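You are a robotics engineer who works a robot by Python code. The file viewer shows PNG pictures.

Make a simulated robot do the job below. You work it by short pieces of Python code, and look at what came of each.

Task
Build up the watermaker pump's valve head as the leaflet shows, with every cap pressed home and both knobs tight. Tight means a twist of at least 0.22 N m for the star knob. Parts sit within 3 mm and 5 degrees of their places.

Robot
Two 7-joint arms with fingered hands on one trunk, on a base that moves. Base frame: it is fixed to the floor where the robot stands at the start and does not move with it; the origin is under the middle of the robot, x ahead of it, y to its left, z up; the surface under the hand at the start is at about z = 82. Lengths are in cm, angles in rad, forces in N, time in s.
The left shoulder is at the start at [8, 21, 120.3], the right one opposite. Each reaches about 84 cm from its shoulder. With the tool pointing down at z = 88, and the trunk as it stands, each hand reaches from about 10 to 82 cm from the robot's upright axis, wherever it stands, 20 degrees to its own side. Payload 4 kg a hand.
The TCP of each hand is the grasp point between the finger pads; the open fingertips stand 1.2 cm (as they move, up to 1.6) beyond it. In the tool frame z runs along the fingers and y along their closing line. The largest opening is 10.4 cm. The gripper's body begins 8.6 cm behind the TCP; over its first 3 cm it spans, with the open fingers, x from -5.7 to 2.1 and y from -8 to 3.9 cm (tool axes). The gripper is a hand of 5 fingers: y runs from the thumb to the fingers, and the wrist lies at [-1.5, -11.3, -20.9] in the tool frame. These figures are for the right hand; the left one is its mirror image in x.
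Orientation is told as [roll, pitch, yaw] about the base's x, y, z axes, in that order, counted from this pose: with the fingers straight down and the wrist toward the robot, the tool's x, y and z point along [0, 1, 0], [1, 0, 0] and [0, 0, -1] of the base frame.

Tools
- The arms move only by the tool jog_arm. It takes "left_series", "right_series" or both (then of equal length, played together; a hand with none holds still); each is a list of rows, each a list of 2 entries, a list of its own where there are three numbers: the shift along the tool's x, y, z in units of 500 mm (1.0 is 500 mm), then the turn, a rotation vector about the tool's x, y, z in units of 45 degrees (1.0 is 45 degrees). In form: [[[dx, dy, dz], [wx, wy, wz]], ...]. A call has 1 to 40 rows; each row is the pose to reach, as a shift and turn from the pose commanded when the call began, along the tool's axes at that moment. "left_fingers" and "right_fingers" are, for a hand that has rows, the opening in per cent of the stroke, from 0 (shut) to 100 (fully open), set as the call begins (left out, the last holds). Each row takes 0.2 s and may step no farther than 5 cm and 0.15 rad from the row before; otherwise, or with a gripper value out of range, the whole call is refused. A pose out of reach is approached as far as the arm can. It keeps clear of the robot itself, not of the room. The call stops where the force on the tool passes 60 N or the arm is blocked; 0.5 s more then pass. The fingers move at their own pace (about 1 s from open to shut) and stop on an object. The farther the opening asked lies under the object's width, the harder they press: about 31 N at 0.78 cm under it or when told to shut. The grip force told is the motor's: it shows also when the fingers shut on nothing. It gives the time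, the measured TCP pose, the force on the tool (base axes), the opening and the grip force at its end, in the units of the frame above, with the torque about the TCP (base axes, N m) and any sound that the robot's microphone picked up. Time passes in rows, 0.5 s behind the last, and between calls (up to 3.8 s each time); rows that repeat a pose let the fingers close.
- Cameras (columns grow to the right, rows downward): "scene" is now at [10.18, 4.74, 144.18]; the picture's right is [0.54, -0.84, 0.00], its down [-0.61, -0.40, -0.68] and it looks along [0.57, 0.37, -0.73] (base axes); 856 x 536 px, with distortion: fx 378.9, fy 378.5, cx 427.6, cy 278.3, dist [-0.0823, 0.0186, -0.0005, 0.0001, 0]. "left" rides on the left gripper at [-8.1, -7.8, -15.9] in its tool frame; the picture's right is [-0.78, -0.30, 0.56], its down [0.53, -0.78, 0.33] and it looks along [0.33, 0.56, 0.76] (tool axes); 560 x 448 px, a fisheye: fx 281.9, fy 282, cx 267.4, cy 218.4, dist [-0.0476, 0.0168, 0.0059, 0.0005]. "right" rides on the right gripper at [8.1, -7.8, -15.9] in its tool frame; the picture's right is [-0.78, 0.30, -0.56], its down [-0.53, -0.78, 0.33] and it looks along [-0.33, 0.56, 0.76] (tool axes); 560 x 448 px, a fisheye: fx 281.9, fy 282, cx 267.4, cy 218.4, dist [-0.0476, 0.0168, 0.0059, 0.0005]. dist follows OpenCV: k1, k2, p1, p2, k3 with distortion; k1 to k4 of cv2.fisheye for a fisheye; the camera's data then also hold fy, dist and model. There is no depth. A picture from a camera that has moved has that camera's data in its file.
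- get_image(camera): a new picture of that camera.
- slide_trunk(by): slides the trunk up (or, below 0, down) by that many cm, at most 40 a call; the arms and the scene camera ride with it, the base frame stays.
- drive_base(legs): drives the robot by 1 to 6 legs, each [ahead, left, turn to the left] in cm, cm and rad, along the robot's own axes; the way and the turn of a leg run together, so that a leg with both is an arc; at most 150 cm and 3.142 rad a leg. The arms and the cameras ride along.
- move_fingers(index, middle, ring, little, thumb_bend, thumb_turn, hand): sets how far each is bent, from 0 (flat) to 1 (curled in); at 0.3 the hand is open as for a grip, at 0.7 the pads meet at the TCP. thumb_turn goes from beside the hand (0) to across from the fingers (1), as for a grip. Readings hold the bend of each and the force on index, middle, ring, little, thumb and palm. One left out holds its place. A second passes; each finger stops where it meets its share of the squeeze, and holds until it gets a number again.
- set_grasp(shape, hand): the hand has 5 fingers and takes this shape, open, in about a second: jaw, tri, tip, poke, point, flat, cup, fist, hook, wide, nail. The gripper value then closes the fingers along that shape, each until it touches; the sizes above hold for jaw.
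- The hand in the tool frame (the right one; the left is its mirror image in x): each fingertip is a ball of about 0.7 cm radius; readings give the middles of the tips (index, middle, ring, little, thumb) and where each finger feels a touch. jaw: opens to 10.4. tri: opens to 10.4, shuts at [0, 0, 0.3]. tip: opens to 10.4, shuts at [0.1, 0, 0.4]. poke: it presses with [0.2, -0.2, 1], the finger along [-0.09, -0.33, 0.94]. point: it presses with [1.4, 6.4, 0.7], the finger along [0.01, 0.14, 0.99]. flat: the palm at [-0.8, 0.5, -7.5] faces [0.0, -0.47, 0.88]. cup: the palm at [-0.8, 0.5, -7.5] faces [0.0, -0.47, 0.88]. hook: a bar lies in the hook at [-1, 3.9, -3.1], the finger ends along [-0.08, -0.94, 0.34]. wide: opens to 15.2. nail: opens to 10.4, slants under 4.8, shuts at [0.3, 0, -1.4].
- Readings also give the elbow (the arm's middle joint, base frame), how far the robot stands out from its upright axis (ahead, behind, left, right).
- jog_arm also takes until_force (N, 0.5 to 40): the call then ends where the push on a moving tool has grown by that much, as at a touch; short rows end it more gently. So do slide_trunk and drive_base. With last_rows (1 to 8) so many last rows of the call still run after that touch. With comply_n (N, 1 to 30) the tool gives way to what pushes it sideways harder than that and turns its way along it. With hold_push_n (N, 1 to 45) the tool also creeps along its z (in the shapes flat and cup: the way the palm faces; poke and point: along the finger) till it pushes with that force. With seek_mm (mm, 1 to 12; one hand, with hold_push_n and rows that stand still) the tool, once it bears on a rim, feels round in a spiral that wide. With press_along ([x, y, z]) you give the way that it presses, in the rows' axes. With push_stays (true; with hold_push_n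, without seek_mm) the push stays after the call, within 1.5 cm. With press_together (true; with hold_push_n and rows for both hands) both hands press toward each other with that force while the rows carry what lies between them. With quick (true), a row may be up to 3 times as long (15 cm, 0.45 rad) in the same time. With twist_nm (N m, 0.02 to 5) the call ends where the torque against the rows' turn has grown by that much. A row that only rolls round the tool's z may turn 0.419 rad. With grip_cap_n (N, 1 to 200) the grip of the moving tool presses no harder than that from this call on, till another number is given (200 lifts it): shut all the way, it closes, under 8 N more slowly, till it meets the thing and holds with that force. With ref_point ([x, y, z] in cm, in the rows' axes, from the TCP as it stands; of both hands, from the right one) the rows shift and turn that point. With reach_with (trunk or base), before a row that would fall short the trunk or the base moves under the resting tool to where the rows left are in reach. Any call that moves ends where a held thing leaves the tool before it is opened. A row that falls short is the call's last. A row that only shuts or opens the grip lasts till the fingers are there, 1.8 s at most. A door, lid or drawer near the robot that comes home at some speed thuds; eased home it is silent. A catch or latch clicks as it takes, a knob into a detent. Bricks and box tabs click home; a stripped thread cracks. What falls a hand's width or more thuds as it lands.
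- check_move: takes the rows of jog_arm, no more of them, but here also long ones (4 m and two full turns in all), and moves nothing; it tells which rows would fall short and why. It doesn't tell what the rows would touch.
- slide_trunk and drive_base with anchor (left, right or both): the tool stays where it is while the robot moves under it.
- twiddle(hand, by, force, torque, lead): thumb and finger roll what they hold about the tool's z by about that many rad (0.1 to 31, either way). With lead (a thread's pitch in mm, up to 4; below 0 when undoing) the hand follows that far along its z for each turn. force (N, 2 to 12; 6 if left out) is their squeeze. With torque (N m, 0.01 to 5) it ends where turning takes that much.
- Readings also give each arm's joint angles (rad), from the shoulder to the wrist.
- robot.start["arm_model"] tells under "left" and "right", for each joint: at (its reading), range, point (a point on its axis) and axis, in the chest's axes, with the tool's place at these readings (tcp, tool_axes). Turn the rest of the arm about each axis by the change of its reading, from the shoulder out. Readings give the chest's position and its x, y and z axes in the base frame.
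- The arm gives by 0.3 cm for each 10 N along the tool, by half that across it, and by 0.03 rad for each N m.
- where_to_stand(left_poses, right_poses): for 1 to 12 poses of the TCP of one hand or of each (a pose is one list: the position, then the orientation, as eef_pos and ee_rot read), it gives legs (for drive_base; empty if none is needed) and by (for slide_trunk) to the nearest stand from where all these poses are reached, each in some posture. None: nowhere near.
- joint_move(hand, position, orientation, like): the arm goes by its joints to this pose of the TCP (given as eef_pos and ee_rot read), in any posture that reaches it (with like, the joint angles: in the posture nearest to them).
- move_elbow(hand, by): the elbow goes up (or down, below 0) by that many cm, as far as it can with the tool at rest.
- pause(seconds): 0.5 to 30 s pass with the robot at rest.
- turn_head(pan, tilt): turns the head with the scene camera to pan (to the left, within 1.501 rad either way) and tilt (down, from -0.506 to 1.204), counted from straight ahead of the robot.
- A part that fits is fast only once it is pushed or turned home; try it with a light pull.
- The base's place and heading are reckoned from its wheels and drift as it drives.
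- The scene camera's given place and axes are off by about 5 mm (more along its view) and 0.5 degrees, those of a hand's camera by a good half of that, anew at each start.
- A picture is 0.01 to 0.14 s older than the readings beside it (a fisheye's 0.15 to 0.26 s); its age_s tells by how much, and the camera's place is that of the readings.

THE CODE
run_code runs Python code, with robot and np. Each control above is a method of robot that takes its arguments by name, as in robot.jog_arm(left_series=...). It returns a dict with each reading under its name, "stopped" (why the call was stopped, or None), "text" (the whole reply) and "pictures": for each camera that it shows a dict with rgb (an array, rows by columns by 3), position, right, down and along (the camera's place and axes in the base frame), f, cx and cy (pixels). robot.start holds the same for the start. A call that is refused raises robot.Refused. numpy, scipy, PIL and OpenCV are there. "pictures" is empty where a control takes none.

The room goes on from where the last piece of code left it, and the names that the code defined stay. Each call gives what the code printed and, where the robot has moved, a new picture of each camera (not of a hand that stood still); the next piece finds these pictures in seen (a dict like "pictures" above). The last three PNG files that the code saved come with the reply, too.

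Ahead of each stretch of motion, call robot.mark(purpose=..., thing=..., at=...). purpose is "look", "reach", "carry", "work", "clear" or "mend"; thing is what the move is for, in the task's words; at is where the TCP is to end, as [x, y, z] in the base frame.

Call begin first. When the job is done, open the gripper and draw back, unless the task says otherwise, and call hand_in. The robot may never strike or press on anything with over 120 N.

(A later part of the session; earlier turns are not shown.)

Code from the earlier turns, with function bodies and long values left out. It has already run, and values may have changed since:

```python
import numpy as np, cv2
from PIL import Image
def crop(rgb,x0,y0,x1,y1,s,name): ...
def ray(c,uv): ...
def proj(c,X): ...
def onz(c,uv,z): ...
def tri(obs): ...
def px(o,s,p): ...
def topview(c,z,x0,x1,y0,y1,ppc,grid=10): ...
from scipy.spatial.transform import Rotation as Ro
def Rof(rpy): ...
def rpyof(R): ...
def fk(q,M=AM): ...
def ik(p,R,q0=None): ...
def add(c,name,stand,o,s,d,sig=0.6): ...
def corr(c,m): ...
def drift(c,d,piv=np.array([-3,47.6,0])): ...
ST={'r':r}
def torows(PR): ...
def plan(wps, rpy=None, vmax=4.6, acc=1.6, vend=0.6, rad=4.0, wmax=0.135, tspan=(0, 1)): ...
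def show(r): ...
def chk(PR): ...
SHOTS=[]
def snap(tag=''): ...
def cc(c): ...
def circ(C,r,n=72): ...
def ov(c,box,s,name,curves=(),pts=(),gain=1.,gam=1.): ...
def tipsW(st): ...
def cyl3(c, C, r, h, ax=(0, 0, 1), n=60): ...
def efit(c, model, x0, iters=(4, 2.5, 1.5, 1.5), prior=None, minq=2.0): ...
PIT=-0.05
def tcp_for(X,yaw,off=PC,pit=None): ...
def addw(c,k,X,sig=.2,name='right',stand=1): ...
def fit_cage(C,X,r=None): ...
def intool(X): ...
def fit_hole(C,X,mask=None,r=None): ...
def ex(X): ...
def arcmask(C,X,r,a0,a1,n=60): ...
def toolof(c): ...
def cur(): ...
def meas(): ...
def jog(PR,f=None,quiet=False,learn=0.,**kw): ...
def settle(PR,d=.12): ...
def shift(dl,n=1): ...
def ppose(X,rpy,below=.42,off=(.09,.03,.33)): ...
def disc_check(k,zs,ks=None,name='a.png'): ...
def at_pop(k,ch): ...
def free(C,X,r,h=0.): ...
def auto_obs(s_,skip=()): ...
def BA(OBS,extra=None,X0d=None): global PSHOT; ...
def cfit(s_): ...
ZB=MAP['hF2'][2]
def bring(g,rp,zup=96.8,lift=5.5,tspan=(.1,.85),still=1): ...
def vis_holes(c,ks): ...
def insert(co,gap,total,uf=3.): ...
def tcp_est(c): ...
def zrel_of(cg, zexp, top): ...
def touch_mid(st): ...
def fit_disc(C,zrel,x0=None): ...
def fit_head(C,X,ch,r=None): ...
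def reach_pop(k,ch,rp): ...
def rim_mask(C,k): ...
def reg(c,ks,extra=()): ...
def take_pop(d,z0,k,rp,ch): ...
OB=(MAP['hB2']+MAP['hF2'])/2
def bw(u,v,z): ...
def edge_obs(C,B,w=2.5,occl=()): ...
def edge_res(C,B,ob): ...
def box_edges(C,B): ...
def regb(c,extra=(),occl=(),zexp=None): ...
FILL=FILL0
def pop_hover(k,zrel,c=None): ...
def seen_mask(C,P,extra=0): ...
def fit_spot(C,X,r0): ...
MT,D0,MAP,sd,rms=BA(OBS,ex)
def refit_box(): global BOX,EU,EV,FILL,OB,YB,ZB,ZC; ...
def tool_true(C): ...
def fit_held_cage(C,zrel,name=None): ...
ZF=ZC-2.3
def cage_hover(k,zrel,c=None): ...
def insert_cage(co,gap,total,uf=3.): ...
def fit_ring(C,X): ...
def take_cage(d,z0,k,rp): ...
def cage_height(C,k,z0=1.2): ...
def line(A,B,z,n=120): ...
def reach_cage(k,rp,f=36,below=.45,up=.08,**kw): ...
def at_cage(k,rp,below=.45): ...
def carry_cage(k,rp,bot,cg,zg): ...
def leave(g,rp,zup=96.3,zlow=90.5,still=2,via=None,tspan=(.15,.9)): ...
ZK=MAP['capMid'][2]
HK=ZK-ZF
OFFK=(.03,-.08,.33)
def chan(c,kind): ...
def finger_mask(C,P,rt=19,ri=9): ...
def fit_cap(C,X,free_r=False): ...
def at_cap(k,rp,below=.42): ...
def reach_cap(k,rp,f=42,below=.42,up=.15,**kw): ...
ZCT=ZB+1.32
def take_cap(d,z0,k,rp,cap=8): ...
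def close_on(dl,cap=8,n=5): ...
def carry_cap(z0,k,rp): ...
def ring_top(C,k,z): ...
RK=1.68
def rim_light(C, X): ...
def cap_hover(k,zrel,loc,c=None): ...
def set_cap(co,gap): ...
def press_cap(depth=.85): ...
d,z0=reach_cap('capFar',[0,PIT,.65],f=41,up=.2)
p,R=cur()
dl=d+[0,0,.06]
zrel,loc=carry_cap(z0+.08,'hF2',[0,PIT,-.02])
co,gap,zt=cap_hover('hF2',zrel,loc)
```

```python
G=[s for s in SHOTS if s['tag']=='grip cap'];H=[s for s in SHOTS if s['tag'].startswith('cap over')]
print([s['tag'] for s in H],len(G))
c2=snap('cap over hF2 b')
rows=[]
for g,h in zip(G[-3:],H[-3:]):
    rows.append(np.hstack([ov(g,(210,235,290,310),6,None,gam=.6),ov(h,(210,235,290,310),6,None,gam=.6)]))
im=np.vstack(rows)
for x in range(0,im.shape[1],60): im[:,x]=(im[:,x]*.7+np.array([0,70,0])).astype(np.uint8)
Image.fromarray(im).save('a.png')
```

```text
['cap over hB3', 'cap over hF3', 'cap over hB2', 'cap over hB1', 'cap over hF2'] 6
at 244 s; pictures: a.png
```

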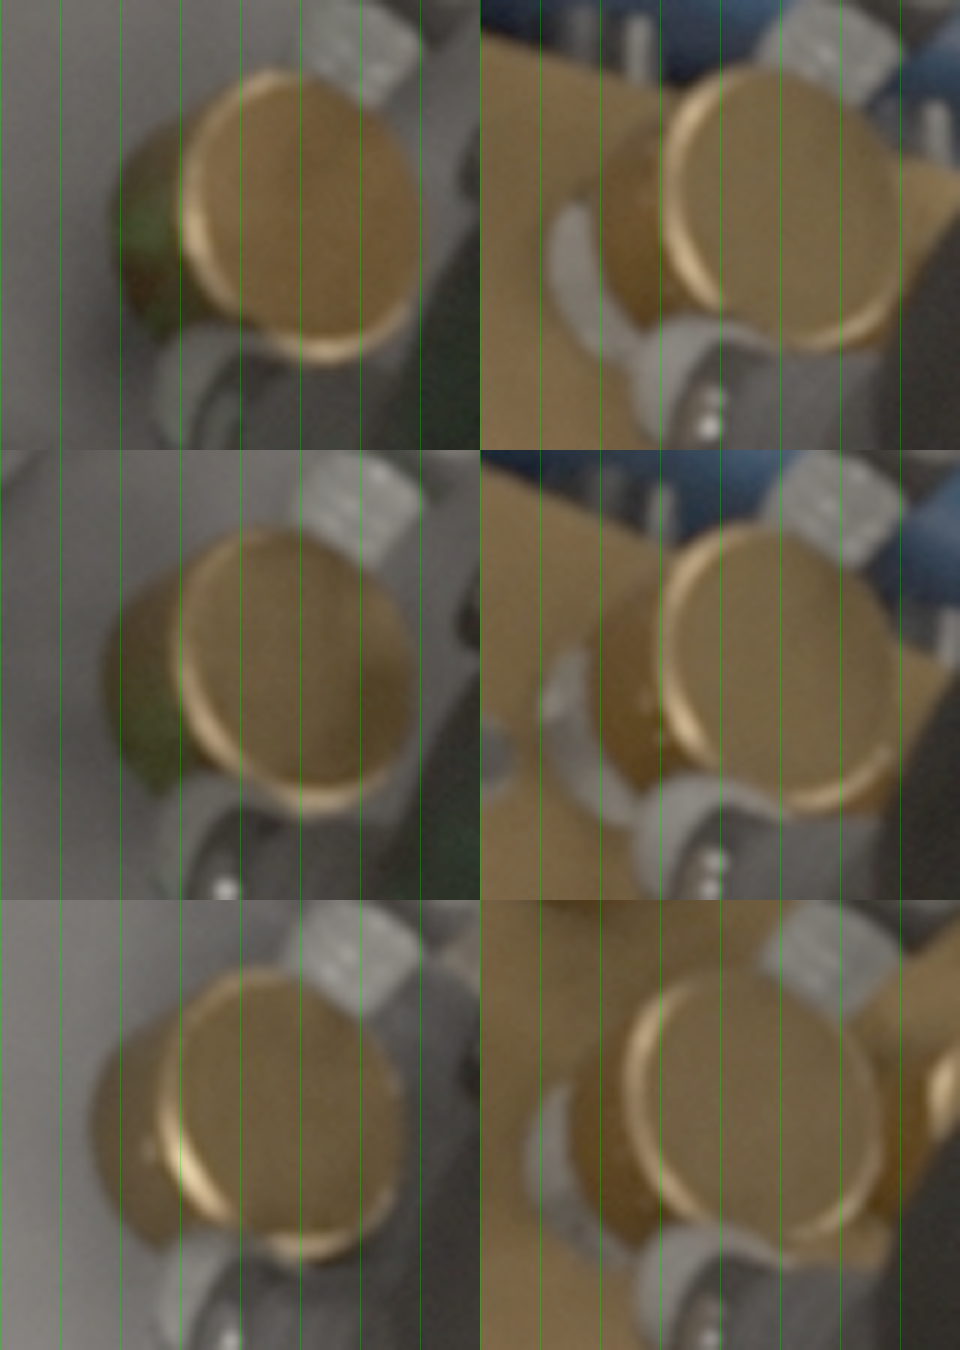

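```python
p,R=cur();co2=np.array([-.039,.03]);B=R@loc+[0,0,-HK]   # mouth of the cap, from the TCP
ax=R[:,1].copy();ax[2]=0;ax/=np.linalg.norm(ax)
ds=[.1,.22,max(gap-.13,0),gap+.02,gap+.16,gap+.34,gap+.62,gap+.95,gap+1.2,gap+1.34];PR=[]
for i,dd in enumerate(ds):
    Q=Ro.from_rotvec(ax*.085*min((i+1)/2,1)).as_matrix();PR.append((p+np.r_[co2,-dd]+B-Q@B,Q@R))
r=jog(PR,until_force=4);dz=p[2]-meas()[0][2];print(dz,gap)
if r['stopped']: ST['Rc']=PR[-1][1]
if dz>gap+1.05: press_cap(.9)
```

```text
err [ 0.101 -0.015  0.231] [ 0.    -0.002  0.002]
t 246.1 stop None p [61.64, 20.78, 90.19] rot [0.085, -0.052, -0.023] F [0.7, 0.8, 1.3] T [0.05, 0.02, 0.03] w 2.8 g 8.1
  tips [0.1, 1.93, 0.37] [-0.06, -2.33, 0.32] ff [6.4, 0.0, 0.0, 0.1, 6.4, 0.0] q [0.597, 0.564, 0.478, 1.585, 0.157, -1.517, -0.48] elb [28.7, 33.15, 93.79] chest [-2.72, 47.83, 120.19]
  > right_touch: [[0.09, 1.61, 0.4], -, -, -, [0.02, -1.68, 0.32]]
  > right joints allow a turn about the tool's z of: [3.142, -2.443]
1.6310239014015764 0.5054280880774513
err [ 0.121 -0.225 -0.039] [ 0.001  0.004 -0.001]
t 248.3 stop None p [61.66, 20.57, 89.82] rot [0.085, -0.046, -0.026] F [0.9, -2.8, -0.3] T [-0.03, 0.03, 0.07] w 2.44 g 25.2
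  tips [0.09, 1.95, 0.35] [-0.19, -2.21, 0.26] ff [24.4, 0.0, 0.0, 0.2, 23.7, 0.0] q [0.599, 0.562, 0.478, 1.58, 0.154, -1.515, -0.482] elb [28.7, 33.15, 93.79] chest [-2.62, 47.63, 120.32]
  > right_touch: [[0.09, 1.6, 0.22], -, -, -, [-0.11, -1.81, 0.2]]
  > right joints allow a turn about the tool's z of: [3.142, -2.443]
  > heard: snap
SNAP
at 248 s; pictures: scene, right
```

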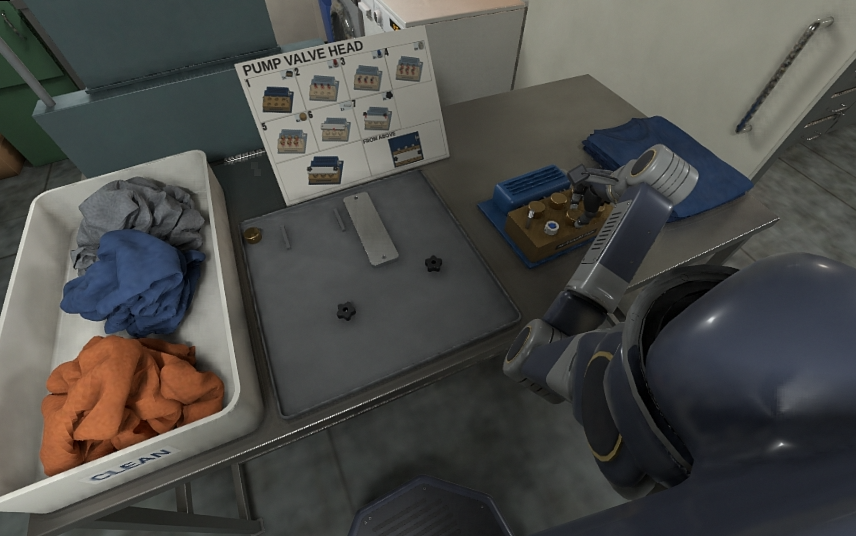

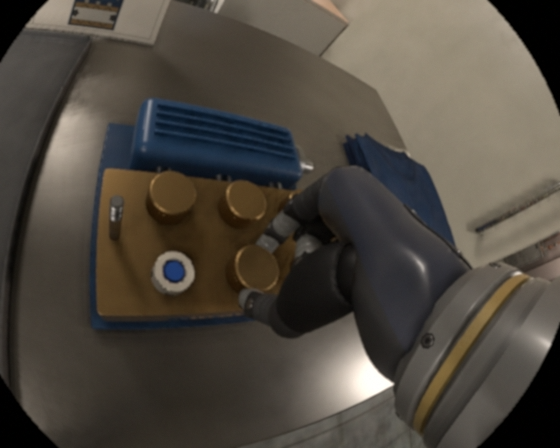

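```python
FILL['hF2']='cap'
print(ST['r']['text'])
cF=[s for s in SHOTS if s['tag']=='at capFar'][-1];C=cc(cF)
X,a,e,cv=fit_cap(C,MAP['capFL'],True);print(X,a,e)
ov(C,(0,0,260,260),4,'a.png',curves=[cv],gam=.6)
for yaw in(.6,.68):
    rp=[0,PIT,yaw];g=ppose(MAP['capFL'],rp,off=OFFK)
    print(yaw,g,robot.where_to_stand(right_poses=[list(map(float,g))+rp])['text'])
```

```text
t: 248.3
left_eef_pos: [4.72, 101.73, 111.28]
left_ee_rot: [0.0, 0.003, 0.514]
left_wrist_force: [-0.2, -0.5, 0.6]
left_wrist_torque: [0.03, 0.01, 0.0]
left_width: 10.39
left_grasp_force: 0.1
left_shape: jaw
left_bend: [0.3, 0.3, 0.3, 0.3, 0.3, 0.97]
left_finger forces: [0.1, 0.0, 0.0, 0.1, 0.0, 0.1]
left_fingertips: [[-0.6, 5.87, 0.37], [1.09, 5.88, 0.46], [2.8, 5.99, -0.06], [4.36, 5.7, -1.87], [0.04, -6.0, 0.13]]
left_joint angles: [-1.536, -1.164, 2.52, 1.96, 1.381, -1.925, 0.037]
left_elbow: [-21.33, 92.56, 106.91]
right_eef_pos: [61.66, 20.57, 89.82]
right_ee_rot: [0.085, -0.046, -0.026]
right_wrist_force: [0.9, -2.8, -0.3]
right_wrist_torque: [-0.03, 0.03, 0.07]
right_width: 2.44
right_grasp_force: 25.2
right_shape: tip
right_bend: [0.61, 1.0, 1.0, 1.0, 0.58, 1.0]
right_finger forces: [24.4, 0.0, 0.0, 0.2, 23.7, 0.0]
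right_fingertips: [[0.09, 1.95, 0.35], [-0.75, -0.2, -5.86], [-2.54, -0.38, -6.59], [-3.72, -0.62, -7.08], [-0.19, -2.21, 0.26]]
right_touch: [[0.09, 1.6, 0.22], -, -, -, [-0.11, -1.81, 0.2]]
right_joint angles: [0.599, 0.562, 0.478, 1.58, 0.154, -1.515, -0.482]
right_elbow: [28.7, 33.15, 93.79]
right joints allow a turn about the tool's z of: [3.142, -2.443]
trunk travel left (down, up): [-57.7, 26.3]
robot x, y, heading: [-2.96, 47.59, 0.512]
stands out: [46.9, 27.0, 54.3, 62.3]
chest position: [-2.62, 47.63, 120.32]
chest axes: [[0.8703, 0.4924, -0.0012], [-0.4924, 0.8703, 0.0002], [0.0012, 0.0004, 1.0]]
head pan, tilt: [-0.501, 0.949]
heard: snap
[60.694 87.43  84.127] [1.659] [0.2, 51]
0.6 [60.708 87.327 84.041] legs: [[15.0, 0.0, 0.0]]
by: 0.0
0.68 [60.707 87.332 84.041] legs: [[15.0, 0.0, 0.0]]
by: 0.0
at 248 s; pictures: scene, a.png
```

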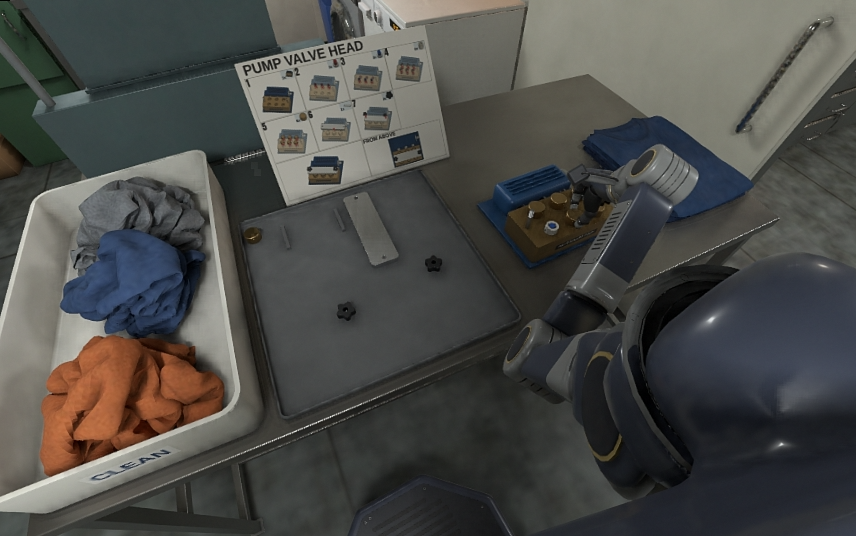

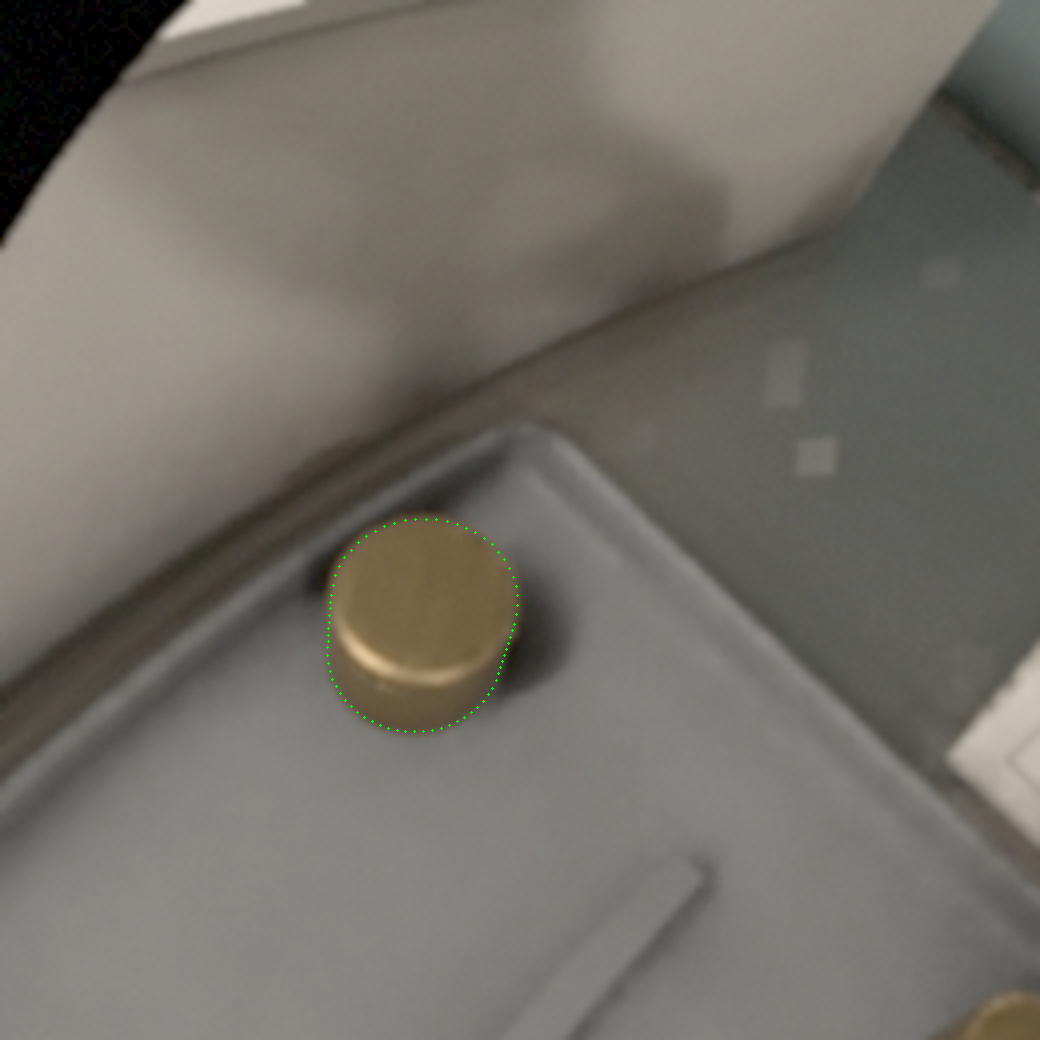

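```python
MAP['capFL']=np.array([60.67,87.38,84.125])
def chest(b,h,z): return np.array([b[0]+.3*np.cos(h),b[1]+.3*np.sin(h),z]),Ro.from_rotvec([0,0,h]).as_matrix()
def ikw(g,rp,b=(-2.96,47.59),h=.512,z=120.3,q0=None):
    cp,cR=chest(b,h,z);q,e=ik(cR.T@(np.array(g)-cp),cR.T@Rof(rp),q0);pts=fk(q)[2]
    return q.round(2),round(e,2),(cp+cR@pts[3]).round(1)
print(ikw([61.66,20.57,89.82],[0.085,-0.046,-0.026]),ikw([67.73,75.92,84.23],[0,-.05,.647]))
rp=[0,PIT,.6];g=ppose(MAP['capFL'],rp,off=OFFK)
for z in(120.3,115,112,110,107):print(z,ikw(g,rp,z=z))
for h in(.6,.66,.72):print('turn',h,ikw(g,rp,h=h),ikw([59,25.9,89.8],[0,PIT,0],h=h))
for s in(3,5):
    b=np.array([-2.96,47.59])+s*np.array([np.cos(.86),np.sin(.86)]);print('drive',s,ikw(g,rp,b=b),ikw([59,25.9,89.8],[0,PIT,0],b=b))
for uv in[(525/4,430/4),(700/4,600/4),(900/4,790/4),(350/4,525/4),(100/4,735/4)]:
    P=onz(C,np.array(uv),83.7);d=P[:2]-MAP['capFL'][:2];print(P,d@[np.cos(.44),np.sin(.44)],d@[-np.sin(.44),np.cos(.44)])
```

```text
(array([ 0.92,  0.52,  0.01,  1.58,  0.31, -1.47, -0.3 ]), np.float64(0.0), array([26.5, 27.9, 93.2])) (array([-0.21,  1.11,  0.33,  0.38, -0.26, -0.79, -0.07]), np.float64(0.01), array([ 33.6,  50.8, 105.4]))
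120.3 (array([-0.39,  1.29,  0.53,  0.03, -0.83, -0.65,  0.46]), np.float64(1.1), array([ 31.2,  55.9, 110.2]))
115 (array([-0.39,  1.37,  0.17,  0.04, -0.45, -0.76,  0.43]), np.float64(0.09), array([ 32.2,  56. , 107.1]))
112 (array([-0.4 ,  1.36,  0.17,  0.15, -0.41, -0.86,  0.38]), np.float64(0.04), array([ 32. ,  56.1, 104. ]))
110 (array([-0.4 ,  1.38,  0.18,  0.2 , -0.41, -0.91,  0.36]), np.float64(0.03), array([ 31.9,  56.3, 102.3]))
107 (array([-0.41,  1.41,  0.2 ,  0.24, -0.41, -0.98,  0.33]), np.float64(0.02), array([ 31.9,  56.6, 100.3]))
turn 0.6 (array([-0.32,  1.19,  0.27,  0.21, -0.51, -0.74,  0.4 ]), np.float64(0.02), array([ 31.6,  56.7, 107.5])) (array([ 0.79,  0.37,  0.16,  1.8 ,  0.17, -1.51, -0.31]), np.float64(0.0), array([24.6, 33.3, 91.6]))
turn 0.66 (array([-0.33,  1.11,  0.49,  0.41, -0.62, -0.8 ,  0.28]), np.float64(0.01), array([ 29.9,  58.1, 105.4])) (array([ 0.81,  0.37,  0.26,  1.81,  0.17, -1.53, -0.37]), np.float64(0.0), array([25.4, 35. , 91.6]))
turn 0.72 (array([-0.34,  1.06,  0.65,  0.55, -0.67, -0.83,  0.19]), np.float64(0.0), array([ 28.5,  59.7, 104.2])) (array([ 0.83,  0.37,  0.36,  1.82,  0.17, -1.54, -0.44]), np.float64(0.0), array([26.3, 36.8, 91.7]))
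drive 3 (array([-0.46,  1.12,  0.4 ,  0.36, -0.57, -0.79,  0.32]), np.float64(0.01), array([ 30.6,  57.5, 105.7])) (array([ 0.82,  0.36,  0.05,  1.82,  0.21, -1.51, -0.3 ]), np.float64(0.0), array([24.6, 32.9, 91.5]))
drive 5 (array([-0.56,  1.04,  0.61,  0.58, -0.65, -0.85,  0.2 ]), np.float64(0.0), array([ 28.7,  59.4, 103.7])) (array([ 0.84,  0.34,  0.09,  1.84,  0.24, -1.53, -0.36]), np.float64(0.0), array([25.4, 34.4, 91.3]))
[63.692 91.029 83.7  ] 4.288393572163745 2.013931357713997
[65.889 86.427 83.7  ] 4.315998188686393 -3.084875961776739
[68.122 81.781 83.7  ] 4.356905240741842 -8.239908209875983
[59.818 89.458 83.7  ] 0.11461266471531249 2.2432117439501424
[54.784 86.687 83.7  ] -5.620365492153942 1.8798778676736616
at 248 s; pictures: none, as the robot has not moved
```

```python
g=ppose(MAP['capFL'],[0,PIT,.6],off=OFFK)
robot.mark(purpose='reach',thing='cap',at=list(g))
p,R=cur();p1=p+R@[0,touch_mid(ST['r'])[1]*.7,0]+[0,0,.05]
keep=ST['pc'];ST['pc']=p1
try: PR=plan([[p1[0],p1[1],96.3],[62,50,96.3]],[0,PIT,.3],rad=3,tspan=(.15,.95))
finally: ST['pc']=keep
PR=[(p+[0,0,.02],R),(p1,R)]+PR
t=chk(PR);assert 'every row is in reach' in t
r=jog(PR,f=41)
cpre=snap('pre turn');spre=robot.get_image(camera='scene')['pictures']['scene']
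r=robot.drive_base(legs=[[0,0,.2]]);ST['r']=r;show(r);print(r['robot x, y, heading'])
ST['pc'],ST['Rc']=meas()
cpost=snap('post turn');spost=robot.get_image(camera='scene')['pictures']['scene']
Image.fromarray(np.hstack([cpre['rgb'],cpost['rgb']])).save('a.png')
```

```text
every row is in reach
right fingertips at the last pose, as now bent (base frame): [[63.8, 50.6, 96.0], [61.8, 49.0, 102.2], [62.1, 47.3, 102.9], [62.2, 46.1, 103.3], [60.1, 49.1, 96.0]]
err [ 0.06 -0.15  0.06] [-0.004 -0.002  0.003]
t 252.4 stop None p [62.06, 49.85, 96.36] rot [-0.005, -0.051, 0.303] F [0.3, 0.6, -0.2] T [-0.01, -0.03, 0.0] w 4.26 g 0.1
  tips [-0.01, 2.88, 0.38] [-0.03, -2.95, 0.28] ff [0.0, 0.0, 0.0, 0.0, 0.0, 0.1] q [0.099, 0.658, 0.154, 1.646, -0.068, -1.595, -0.072] elb [29.63, 40.23, 95.39] chest [-2.74, 47.96, 120.25]
  > right joints allow a turn about the tool's z of: [2.443, -2.443]
t 253.7 stop None p [60.3, 62.91, 96.24] rot [-0.004, -0.053, 0.507] F [1.0, 0.1, 0.4] T [-0.05, -0.01, 0.0] w 4.26 g 0.1
  tips [-0.01, 2.88, 0.38] [-0.03, -2.95, 0.28] ff [0.1, 0.0, 0.0, 0.0, 0.1, 0.0] q [0.099, 0.658, 0.154, 1.648, -0.068, -1.599, -0.072] elb [30.31, 47.43, 95.52] chest [-2.72, 47.96, 120.24]
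[-3.04, 47.9, 0.718]
at 254 s; pictures: scene, right, left, a.png
```

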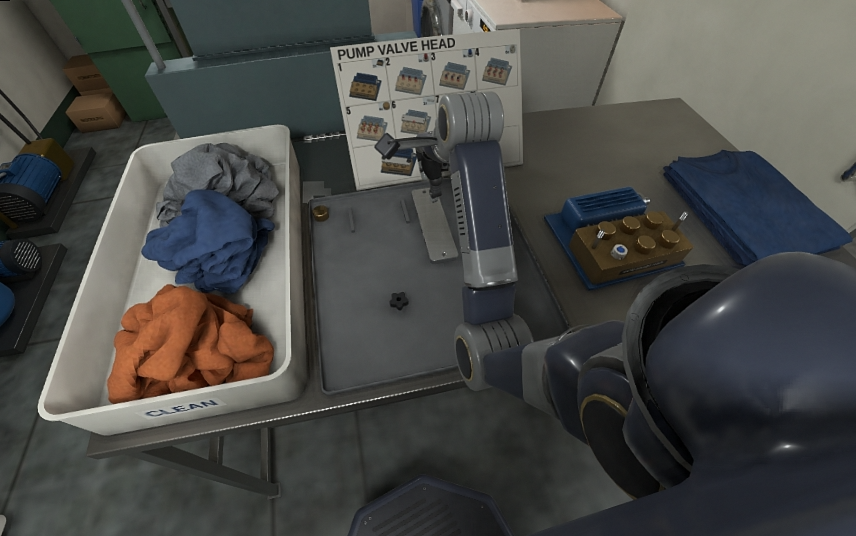

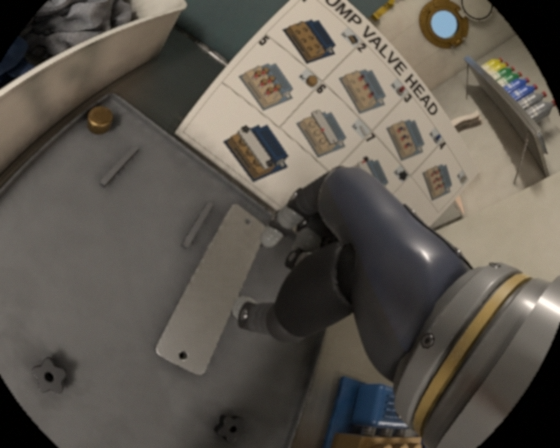

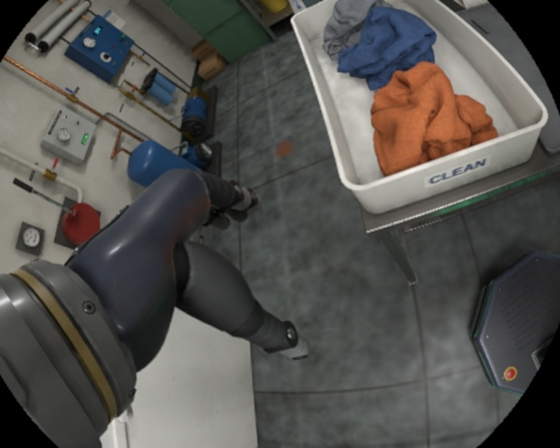

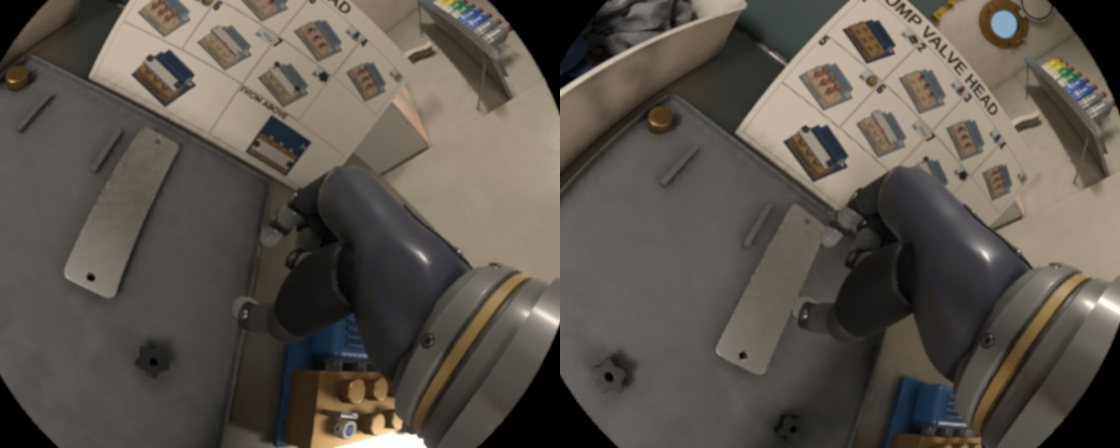

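```python
for c in(cpre,cpost):
    C=cc(c);print(c['tag'],c['age_s'],toolof(c)[0],c['st']['right_eef_pos'])
    print(' cap',fit_cap(C,MAP['capFL'],True)[:3])
    for k in('phole','phole2','knobR','knobL'):
        try: print(' ',k,fit_spot(C,MAP[k],.46),MAP[k])
        except Exception as e: print(k,e)
ims=[ov(cc(c),(0,40,300,448),2.4,None,pts=[MAP[k] for k in('capFL','phole','phole2','knobR','knobL')],gam=.7) for c in(cpre,cpost)]
Image.fromarray(np.hstack(ims)).save('a.png')
ims=[]
for s in(spre,spost):
    S=corr(s,MT['scene']) if 'scene' in MT else s;u=proj(S,np.r_[OB[:2],ZB])
    ims.append(ov(S,(u[0]-70,u[1]-50,u[0]+70,u[1]+50),5,None,pts=[MAP['sLt'],MAP['sRt'],MAP['hF1']+[0,0,1.32],MAP['cFL'],MAP['cFR']],gam=.7))
h=min(i.shape[0] for i in ims);Image.fromarray(np.hstack([i[:h] for i in ims])).save('b.png')
```

```text
pre turn 0.23 [62.019 50.023 96.318] [62.06, 49.85, 96.36]
 cap (array([60.851, 87.803, 84.125]), array([1.662]), [0.24, 67])
  phole (array([55.093, 58.914, 83.6  ]), np.float64(0.4740838384997672), [0.15, 40]) [55.074 58.692 83.6  ]
  phole2 (array([72.124, 66.78 , 83.608]), np.float64(0.3574115739586486), [0.11, 40]) [72.078 66.565 83.608]
  knobR (array([53.493, 48.995, 84.301]), np.float64(0.45132618891810306), [0.1, 40]) [53.526 48.793 84.301]
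  knobL (array([42.566, 64.76 , 84.25 ]), np.float64(0.42159951316956), [0.23, 28]) [42.415 64.548 84.25 ]
post turn 0.23 [60.141 62.95  96.258] [60.3, 62.91, 96.24]
 cap (array([60.655, 87.475, 84.125]), array([1.616]), [0.28, 61])
  phole (array([55.008, 58.724, 83.6  ]), np.float64(0.4504917632916077), [0.13, 40]) [55.074 58.692 83.6  ]
  phole2 (array([71.9  , 66.63 , 83.608]), np.float64(0.35646566381168693), [0.1, 40]) [72.078 66.565 83.608]
  knobR (array([53.401, 48.788, 84.301]), np.float64(0.4628533980535367), [0.09, 40]) [53.526 48.793 84.301]
  knobL (array([42.352, 64.564, 84.25 ]), np.float64(0.4870188427638879), [0.08, 40]) [42.415 64.548 84.25 ]
at 254 s; pictures: a.png, b.png
```

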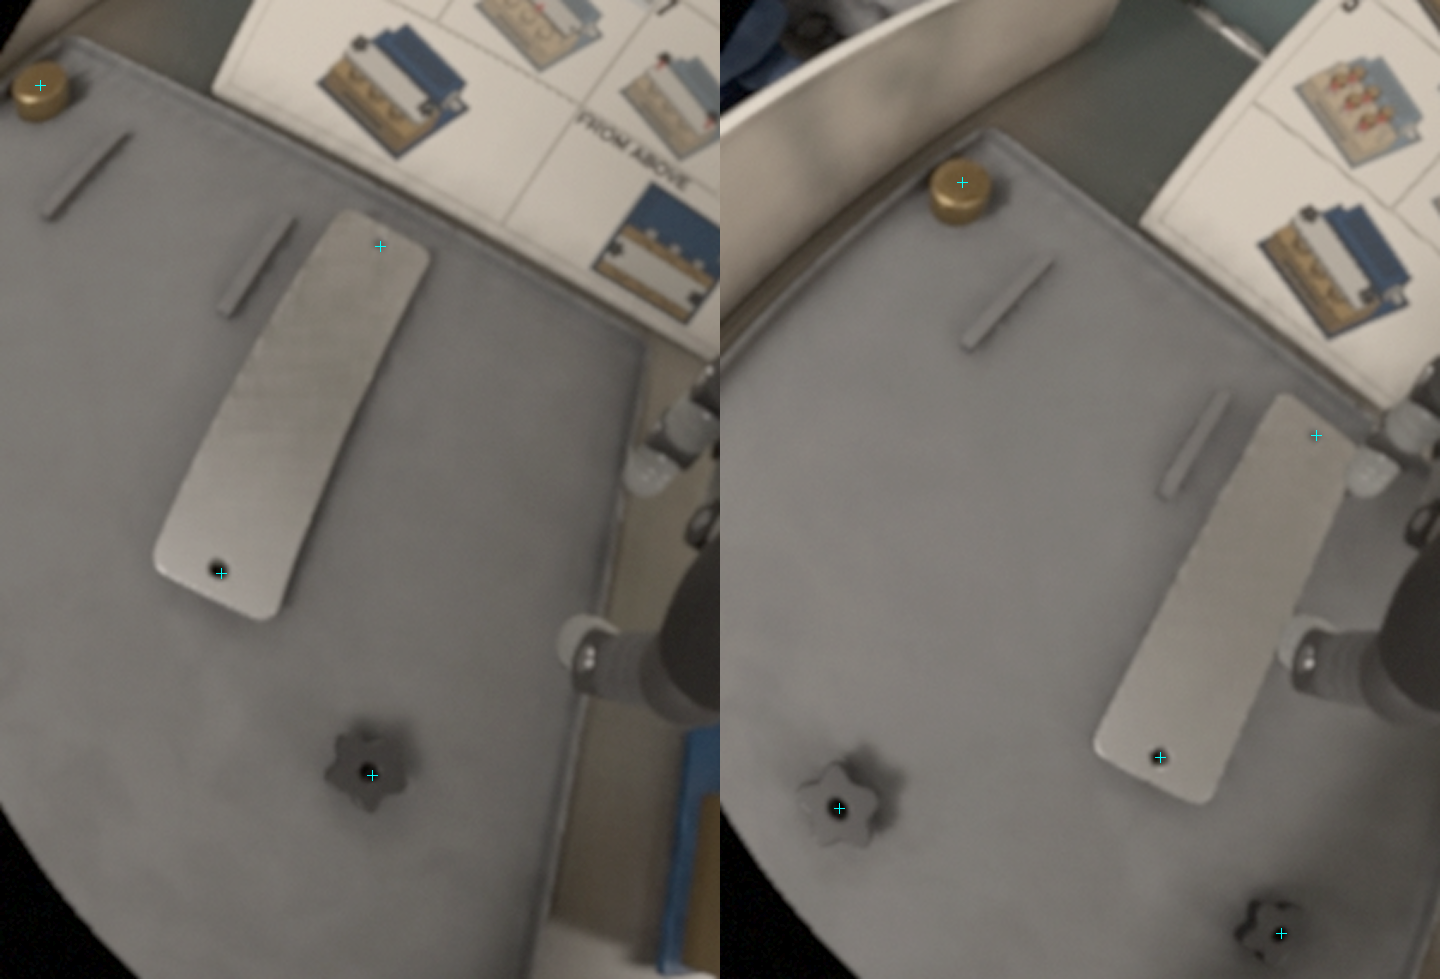

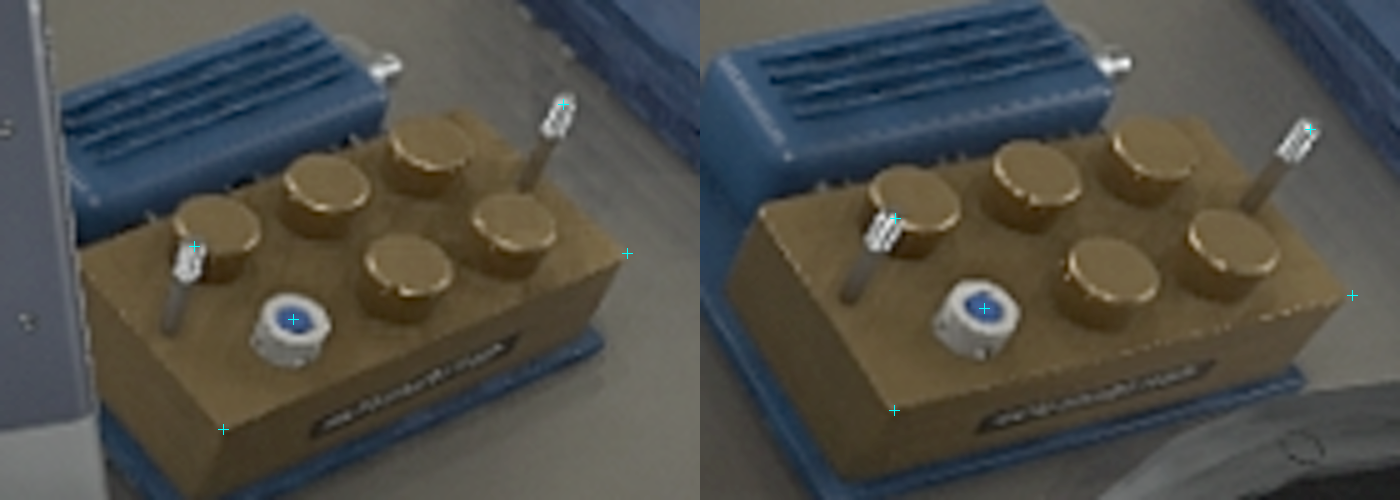

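```python
rp=[0,PIT,.6];MAP['capFL']=np.array([60.66,87.42,84.125]);g=ppose(MAP['capFL'],rp,off=OFFK)+[0,0,.2]
PR=settle(plan([[g[0],g[1]-.3,90.],g],rp,rad=3,tspan=(0,.8)));PR+=[PR[-1]]*2
t=chk(PR);assert 'every row is in reach' in t
r=jog(PR,learn=.15);d,z0=at_cap('capFL',rp)
```

```text
every row is in reach
right fingertips at the last pose, as now bent (base frame): [[63.1, 89.1, 84.1], [60.6, 86.4, 89.1], [61.3, 84.8, 89.8], [61.8, 83.8, 90.5], [58.3, 85.8, 83.9]]
err [-0.049  0.049 -0.099] [ 0.003 -0.001 -0.003]
t 256.8 stop None p [60.68, 87.48, 84.14] rot [0.002, -0.052, 0.597] F [-0.4, -0.3, 0.4] T [-0.01, 0.02, 0.01] w 4.26 g 0.1
  tips [0.03, 2.86, 0.37] [-0.03, -2.95, 0.28] ff [0.1, 0.0, 0.0, 0.1, 0.0, 0.1] q [-0.173, 0.993, 0.017, 0.595, -0.241, -0.922, 0.361] elb [32.18, 55.85, 102.07] chest [-2.71, 47.92, 120.18]
  > left_mean force: [-0.14, 0.0, 0.27]
  > right_mean force: [0.14, 0.27, -0.13]
  > right joints allow a turn about the tool's z of: [0.524, -0.873]
[60.572 87.569 84.125] [1.665] [0.23, 35] [60.66  87.42  84.125]
move [-0.031  0.158 -0.115]
at 257 s; pictures: scene, right, a.png
```

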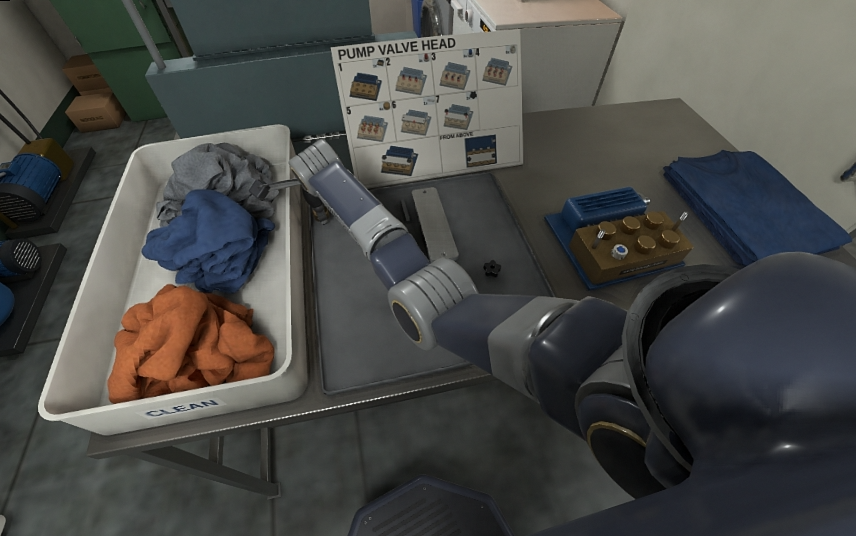

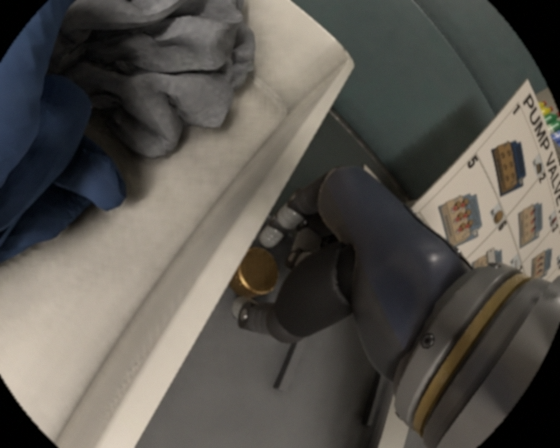

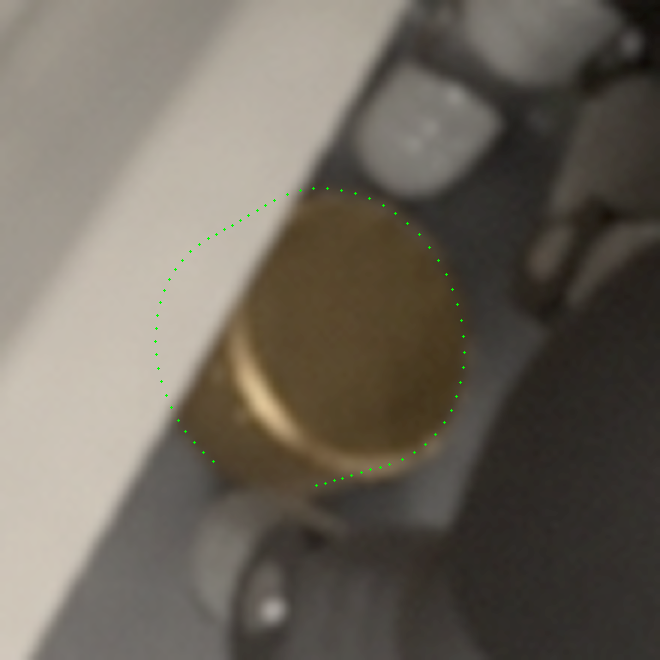

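```python
ca=SHOTS[-1];Ca=cc(ca);pa,Ra=tool_true(Ca)
for cg in [s for s in SHOTS if s['tag']=='grip cap'][-4:]:
    Cg=cc(cg);pg,Rg=tool_true(Cg);X=pg+Rg@np.array([.05,-.1,0]);X[2]=Cg['position'][2]-(Cg['position'][2]-pg[2])+(ZK-toolof(cg)[0][2])+(toolof(cg)[0][2]-pg[2])*0
    X[2]=ZK;Y,e=rim_light(Cg,X);Xf=fit_cap(Cg,X)[0];print(Rg.T@(Y-pg),Rg.T@(Xf-pg),e,touch_mid(cg['st']))
def rim_light2(C,X):
    mk=arcmask(C,X,1.5,110,215)|arcmask(C,X,1.5,268,305);uv=proj(C,circ(X,1.47,60));mk&=uv[:,1]>272
    m=lambda x:[(circ([x[0],x[1],X[2]],1.47,60),'dark',mk)]
    x,*e=efit(C,m,X[:2],iters=(2.5,1.5,1.5),minq=6.,prior=lambda x:(x-X[:2])/.1*.3);return np.array([x[0],x[1],X[2]]),e
Y,e=rim_light2(Ca,MAP['capFL']);print('now',Ra.T@(Y-pa),e,Y,pa)
ov(Ca,(200,215,310,325),6,'a.png',curves=[circ(Y,1.47,60),cyl3(Ca,Y-[0,0,.06],RK,HK-.06)],gam=.7);
```

```text
[-0.073 -0.064 -0.102] [-0.047 -0.067 -0.111] [0.06, 13] [ 0.02 -0.15  0.29]
[-0.031 -0.039 -0.143] [ 0.012 -0.003 -0.142] [0.08, 23] [-0.025 -0.05   0.29 ]
[ 0.031 -0.063 -0.111] [ 0.074 -0.07  -0.111] [0.1, 20] [-0.01  -0.17   0.245]
[ 0.147 -0.041  0.089] [ 0.13  -0.062  0.088] [0.09, 21] [ 0.06  -0.075  0.39 ]
now [ 0.072 -0.026  0.033] [0.1, 11] [60.587 87.384 84.125] [60.648 87.338 84.159]
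at 257 s; pictures: a.png
```

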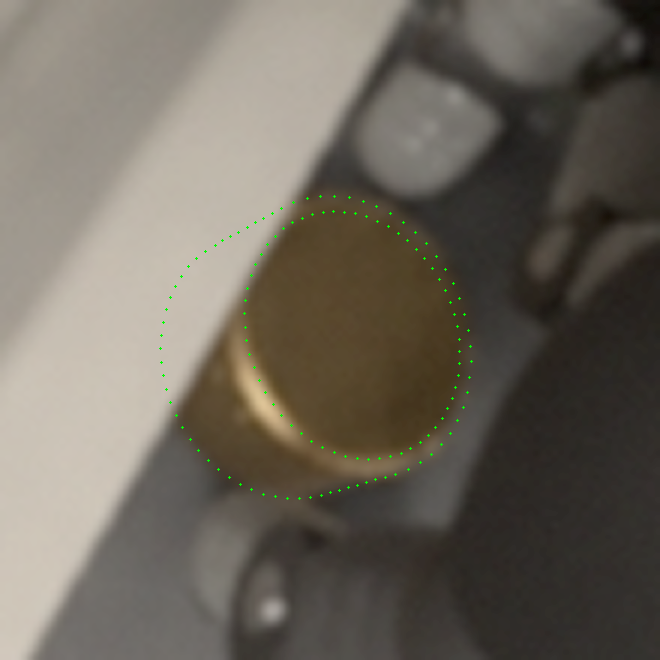

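```python
p,R=cur();dl=R@[.06,.03,0];dl[2]=-.13
r=close_on(dl,cap=8);z0=84.04
cg=snap('grip cap');zrel,zg=zrel_of(cg,z0,ZK);Cg=cc(cg);pg,Rg=tool_true(Cg)
X=pg+Rg@touch_mid(r);X[2]=Cg['position'][2]-zrel;Y,e=rim_light2(Cg,X);loc=Rg.T@(Y-toolof(cg)[0]);l0=Rg.T@(Y-pg);print(loc,l0,e)
assert r['right_grasp_force']>1.5 and np.linalg.norm(loc[:2])<.5
rp=[0,PIT,-.02];g=np.r_[MAP['hF1'][:2]-(Rof(rp)@l0)[:2],zg+ZCT-ZF+.55]
robot.mark(purpose='carry',thing='cap',at=[g[0],g[1],89.9])
p,R=cur()
PR=settle(plan([p+[.2,-.5,5.5],[59.5,38.5,96.8],[g[0],g[1],96.8],g],rp,rad=3,tspan=(.15,.85)));PR+=[PR[-1]]*2
t=chk(PR);assert 'every row is in reach' in t
r=jog(PR,learn=.15)
c=snap('cap over hF1');C,x,e=regb(c);pt,Rt=tool_true(C);print(x,e,pt)
X0=pt+Rt@l0;Y,e1=rim_light(C,X0);print('top shift',Y-X0,e1,'corr',(MAP['hF1']-X0)[:2],'gap',C['position'][2]-zrel-HK-ZCT)
ov(C,(190,235,295,315),8,'a.png',curves=[cyl3(C,X0-[0,0,.06],RK,HK-.06),cyl3(C,MAP['hF1']+[0,0,1.32],1.265,1.32)],gam=.6)
Image.fromarray(np.hstack([ov(cg,(210,235,290,310),6,None,gam=.6),ov(c,(210,235,290,310),6,None,gam=.6)])).save('b.png')
```

```text
err [-0.056  0.068  0.081] [ 0.002 -0.    -0.002]
t 258.9 stop None p [60.64, 87.59, 84.14] rot [0.002, -0.052, 0.597] F [0.5, -0.1, -0.5] T [-0.01, -0.02, -0.02] w 2.79 g 8.1
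  tips [-0.02, 1.93, 0.42] [-0.03, -2.46, 0.32] ff [7.9, 0.1, 0.0, 0.0, 7.9, 0.1] q [-0.173, 0.997, 0.017, 0.586, -0.243, -0.916, 0.363] elb [32.18, 55.85, 102.07] chest [-2.71, 47.93, 120.18]
  > left_mean force: [0.16, 0.02, 0.17]
  > right_mean force: [0.11, -0.12, 0.27]
  > right_touch: [[-0.02, 1.42, 0.38], -, -, -, [-0.06, -1.9, 0.15]]
  > right joints allow a turn about the tool's z of: [0.524, -0.873]
tcp z [84.07 84.14 84.04]
[-0.028 -0.185 -0.042] [-0.016 -0.158 -0.05 ] [0.1, 12]
every row is in reach
right fingertips at the last pose, as now bent (base frame): [[61.0, 25.9, 91.5], [58.4, 25.1, 97.6], [58.1, 23.4, 98.3], [57.9, 22.3, 98.8], [56.7, 25.9, 91.4]]
err [ 0.191 -0.148  0.221] [ 0.001 -0.001  0.001]
t 264.0 stop None p [59.21, 25.78, 91.91] rot [0.001, -0.051, -0.019] F [0.5, -0.5, -1.0] T [0.0, -0.01, -0.02] w 2.77 g 7.4
  tips [-0.02, 1.93, 0.42] [-0.03, -2.46, 0.32] ff [7.7, 0.0, 0.0, 0.0, 7.7, 0.0] q [0.698, 0.457, 0.527, 1.84, 0.098, -1.62, -0.476] elb [28.76, 38.47, 92.78] chest [-2.63, 47.88, 120.38]
  > left_mean force: [0.17, 0.17, -0.21]
  > right_mean force: [0.12, 0.14, -0.7]
  > right_touch: [[0.05, 1.48, 0.46], -, -, -, [0.0, -1.8, 0.19]]
  > right joints allow a turn about the tool's z of: [3.665, -3.316]
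[-0.054 -0.159 -0.001] ([8, 14, 0, 22], array([-0.4,  0.6, -2.5]), 0.2) [58.989 25.71  91.926]
top shift [0.114 0.048 0.   ] [0.13, 20] corr [0.03  0.217] gap 0.7938854269598892
at 264 s; pictures: scene, right, a.png, b.png
```

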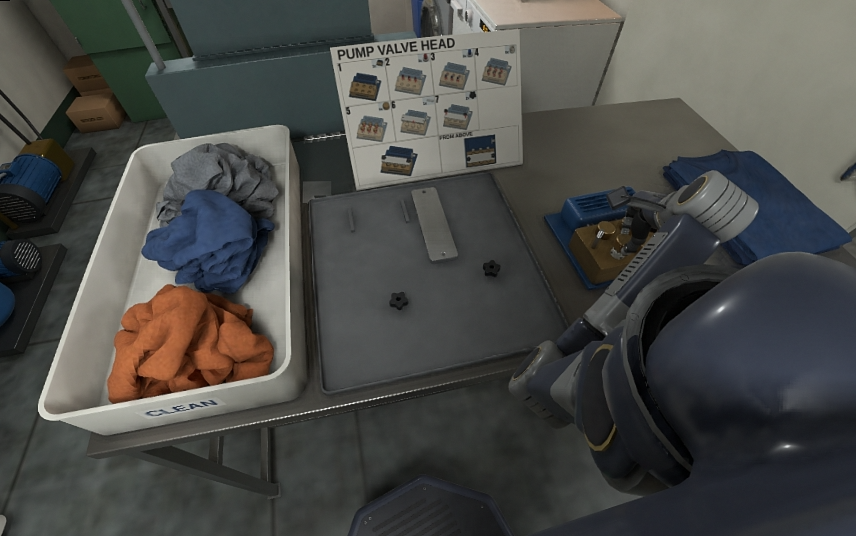

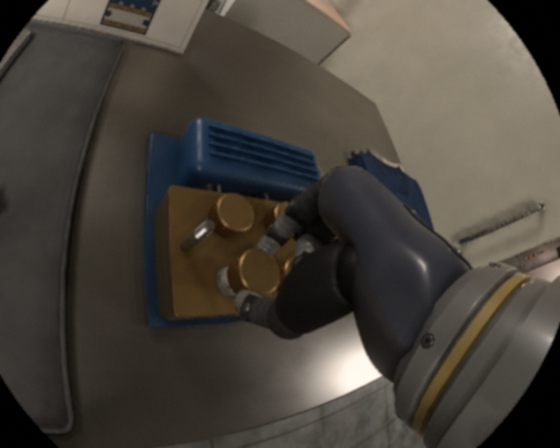

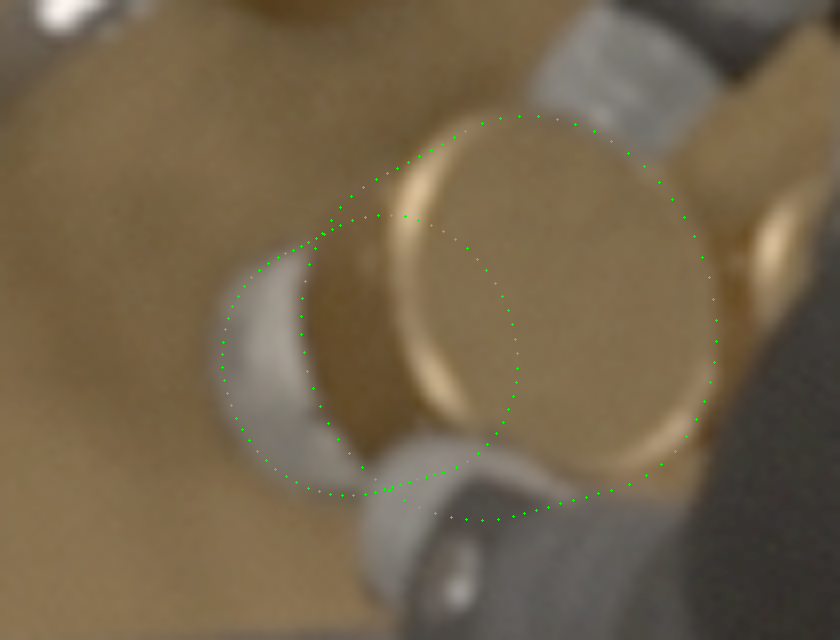

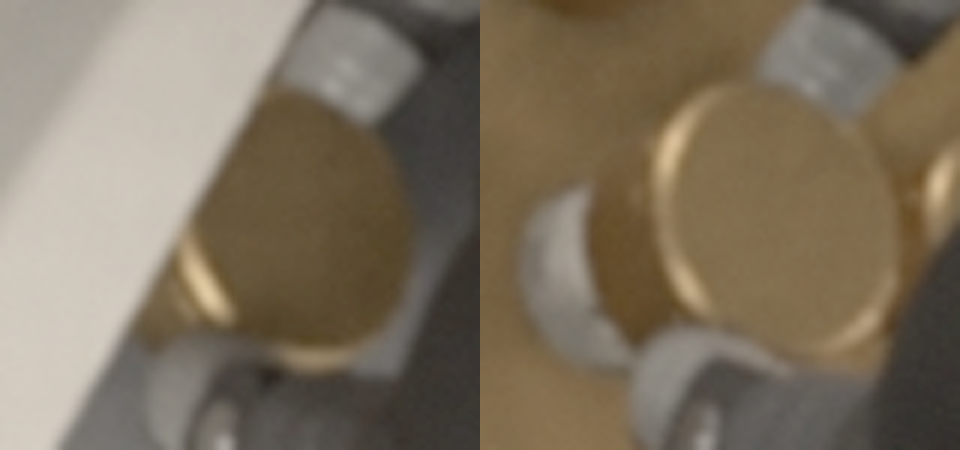

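```python
co=np.array([-.05,.19]);gap=.78
r,dz=set_cap(co,gap);print(dz,gap)
if dz>gap+1.05: press_cap(.9)
```

```text
err [-0.105 -0.024  0.301] [ 0.001 -0.001  0.001]
t 266.1 stop None p [58.96, 26.02, 89.98] rot [0.001, -0.051, -0.019] F [0.5, -0.9, 1.6] T [0.01, 0.04, 0.02] w 2.76 g 8.3
  tips [-0.02, 1.93, 0.42] [0.0, -2.28, 0.28] ff [7.7, 0.0, 0.1, 0.1, 7.6, 0.0] q [0.682, 0.398, 0.536, 1.824, 0.122, -1.55, -0.475] elb [26.93, 38.41, 92.03] chest [-2.64, 47.89, 120.39]
  > right_touch: [[-0.05, 1.5, 0.21], -, -, -, [0.02, -1.81, 0.2]]
  > right joints allow a turn about the tool's z of: [3.665, -3.316]
1.8193787189577648 0.78
at 266 s; pictures: scene, right
```

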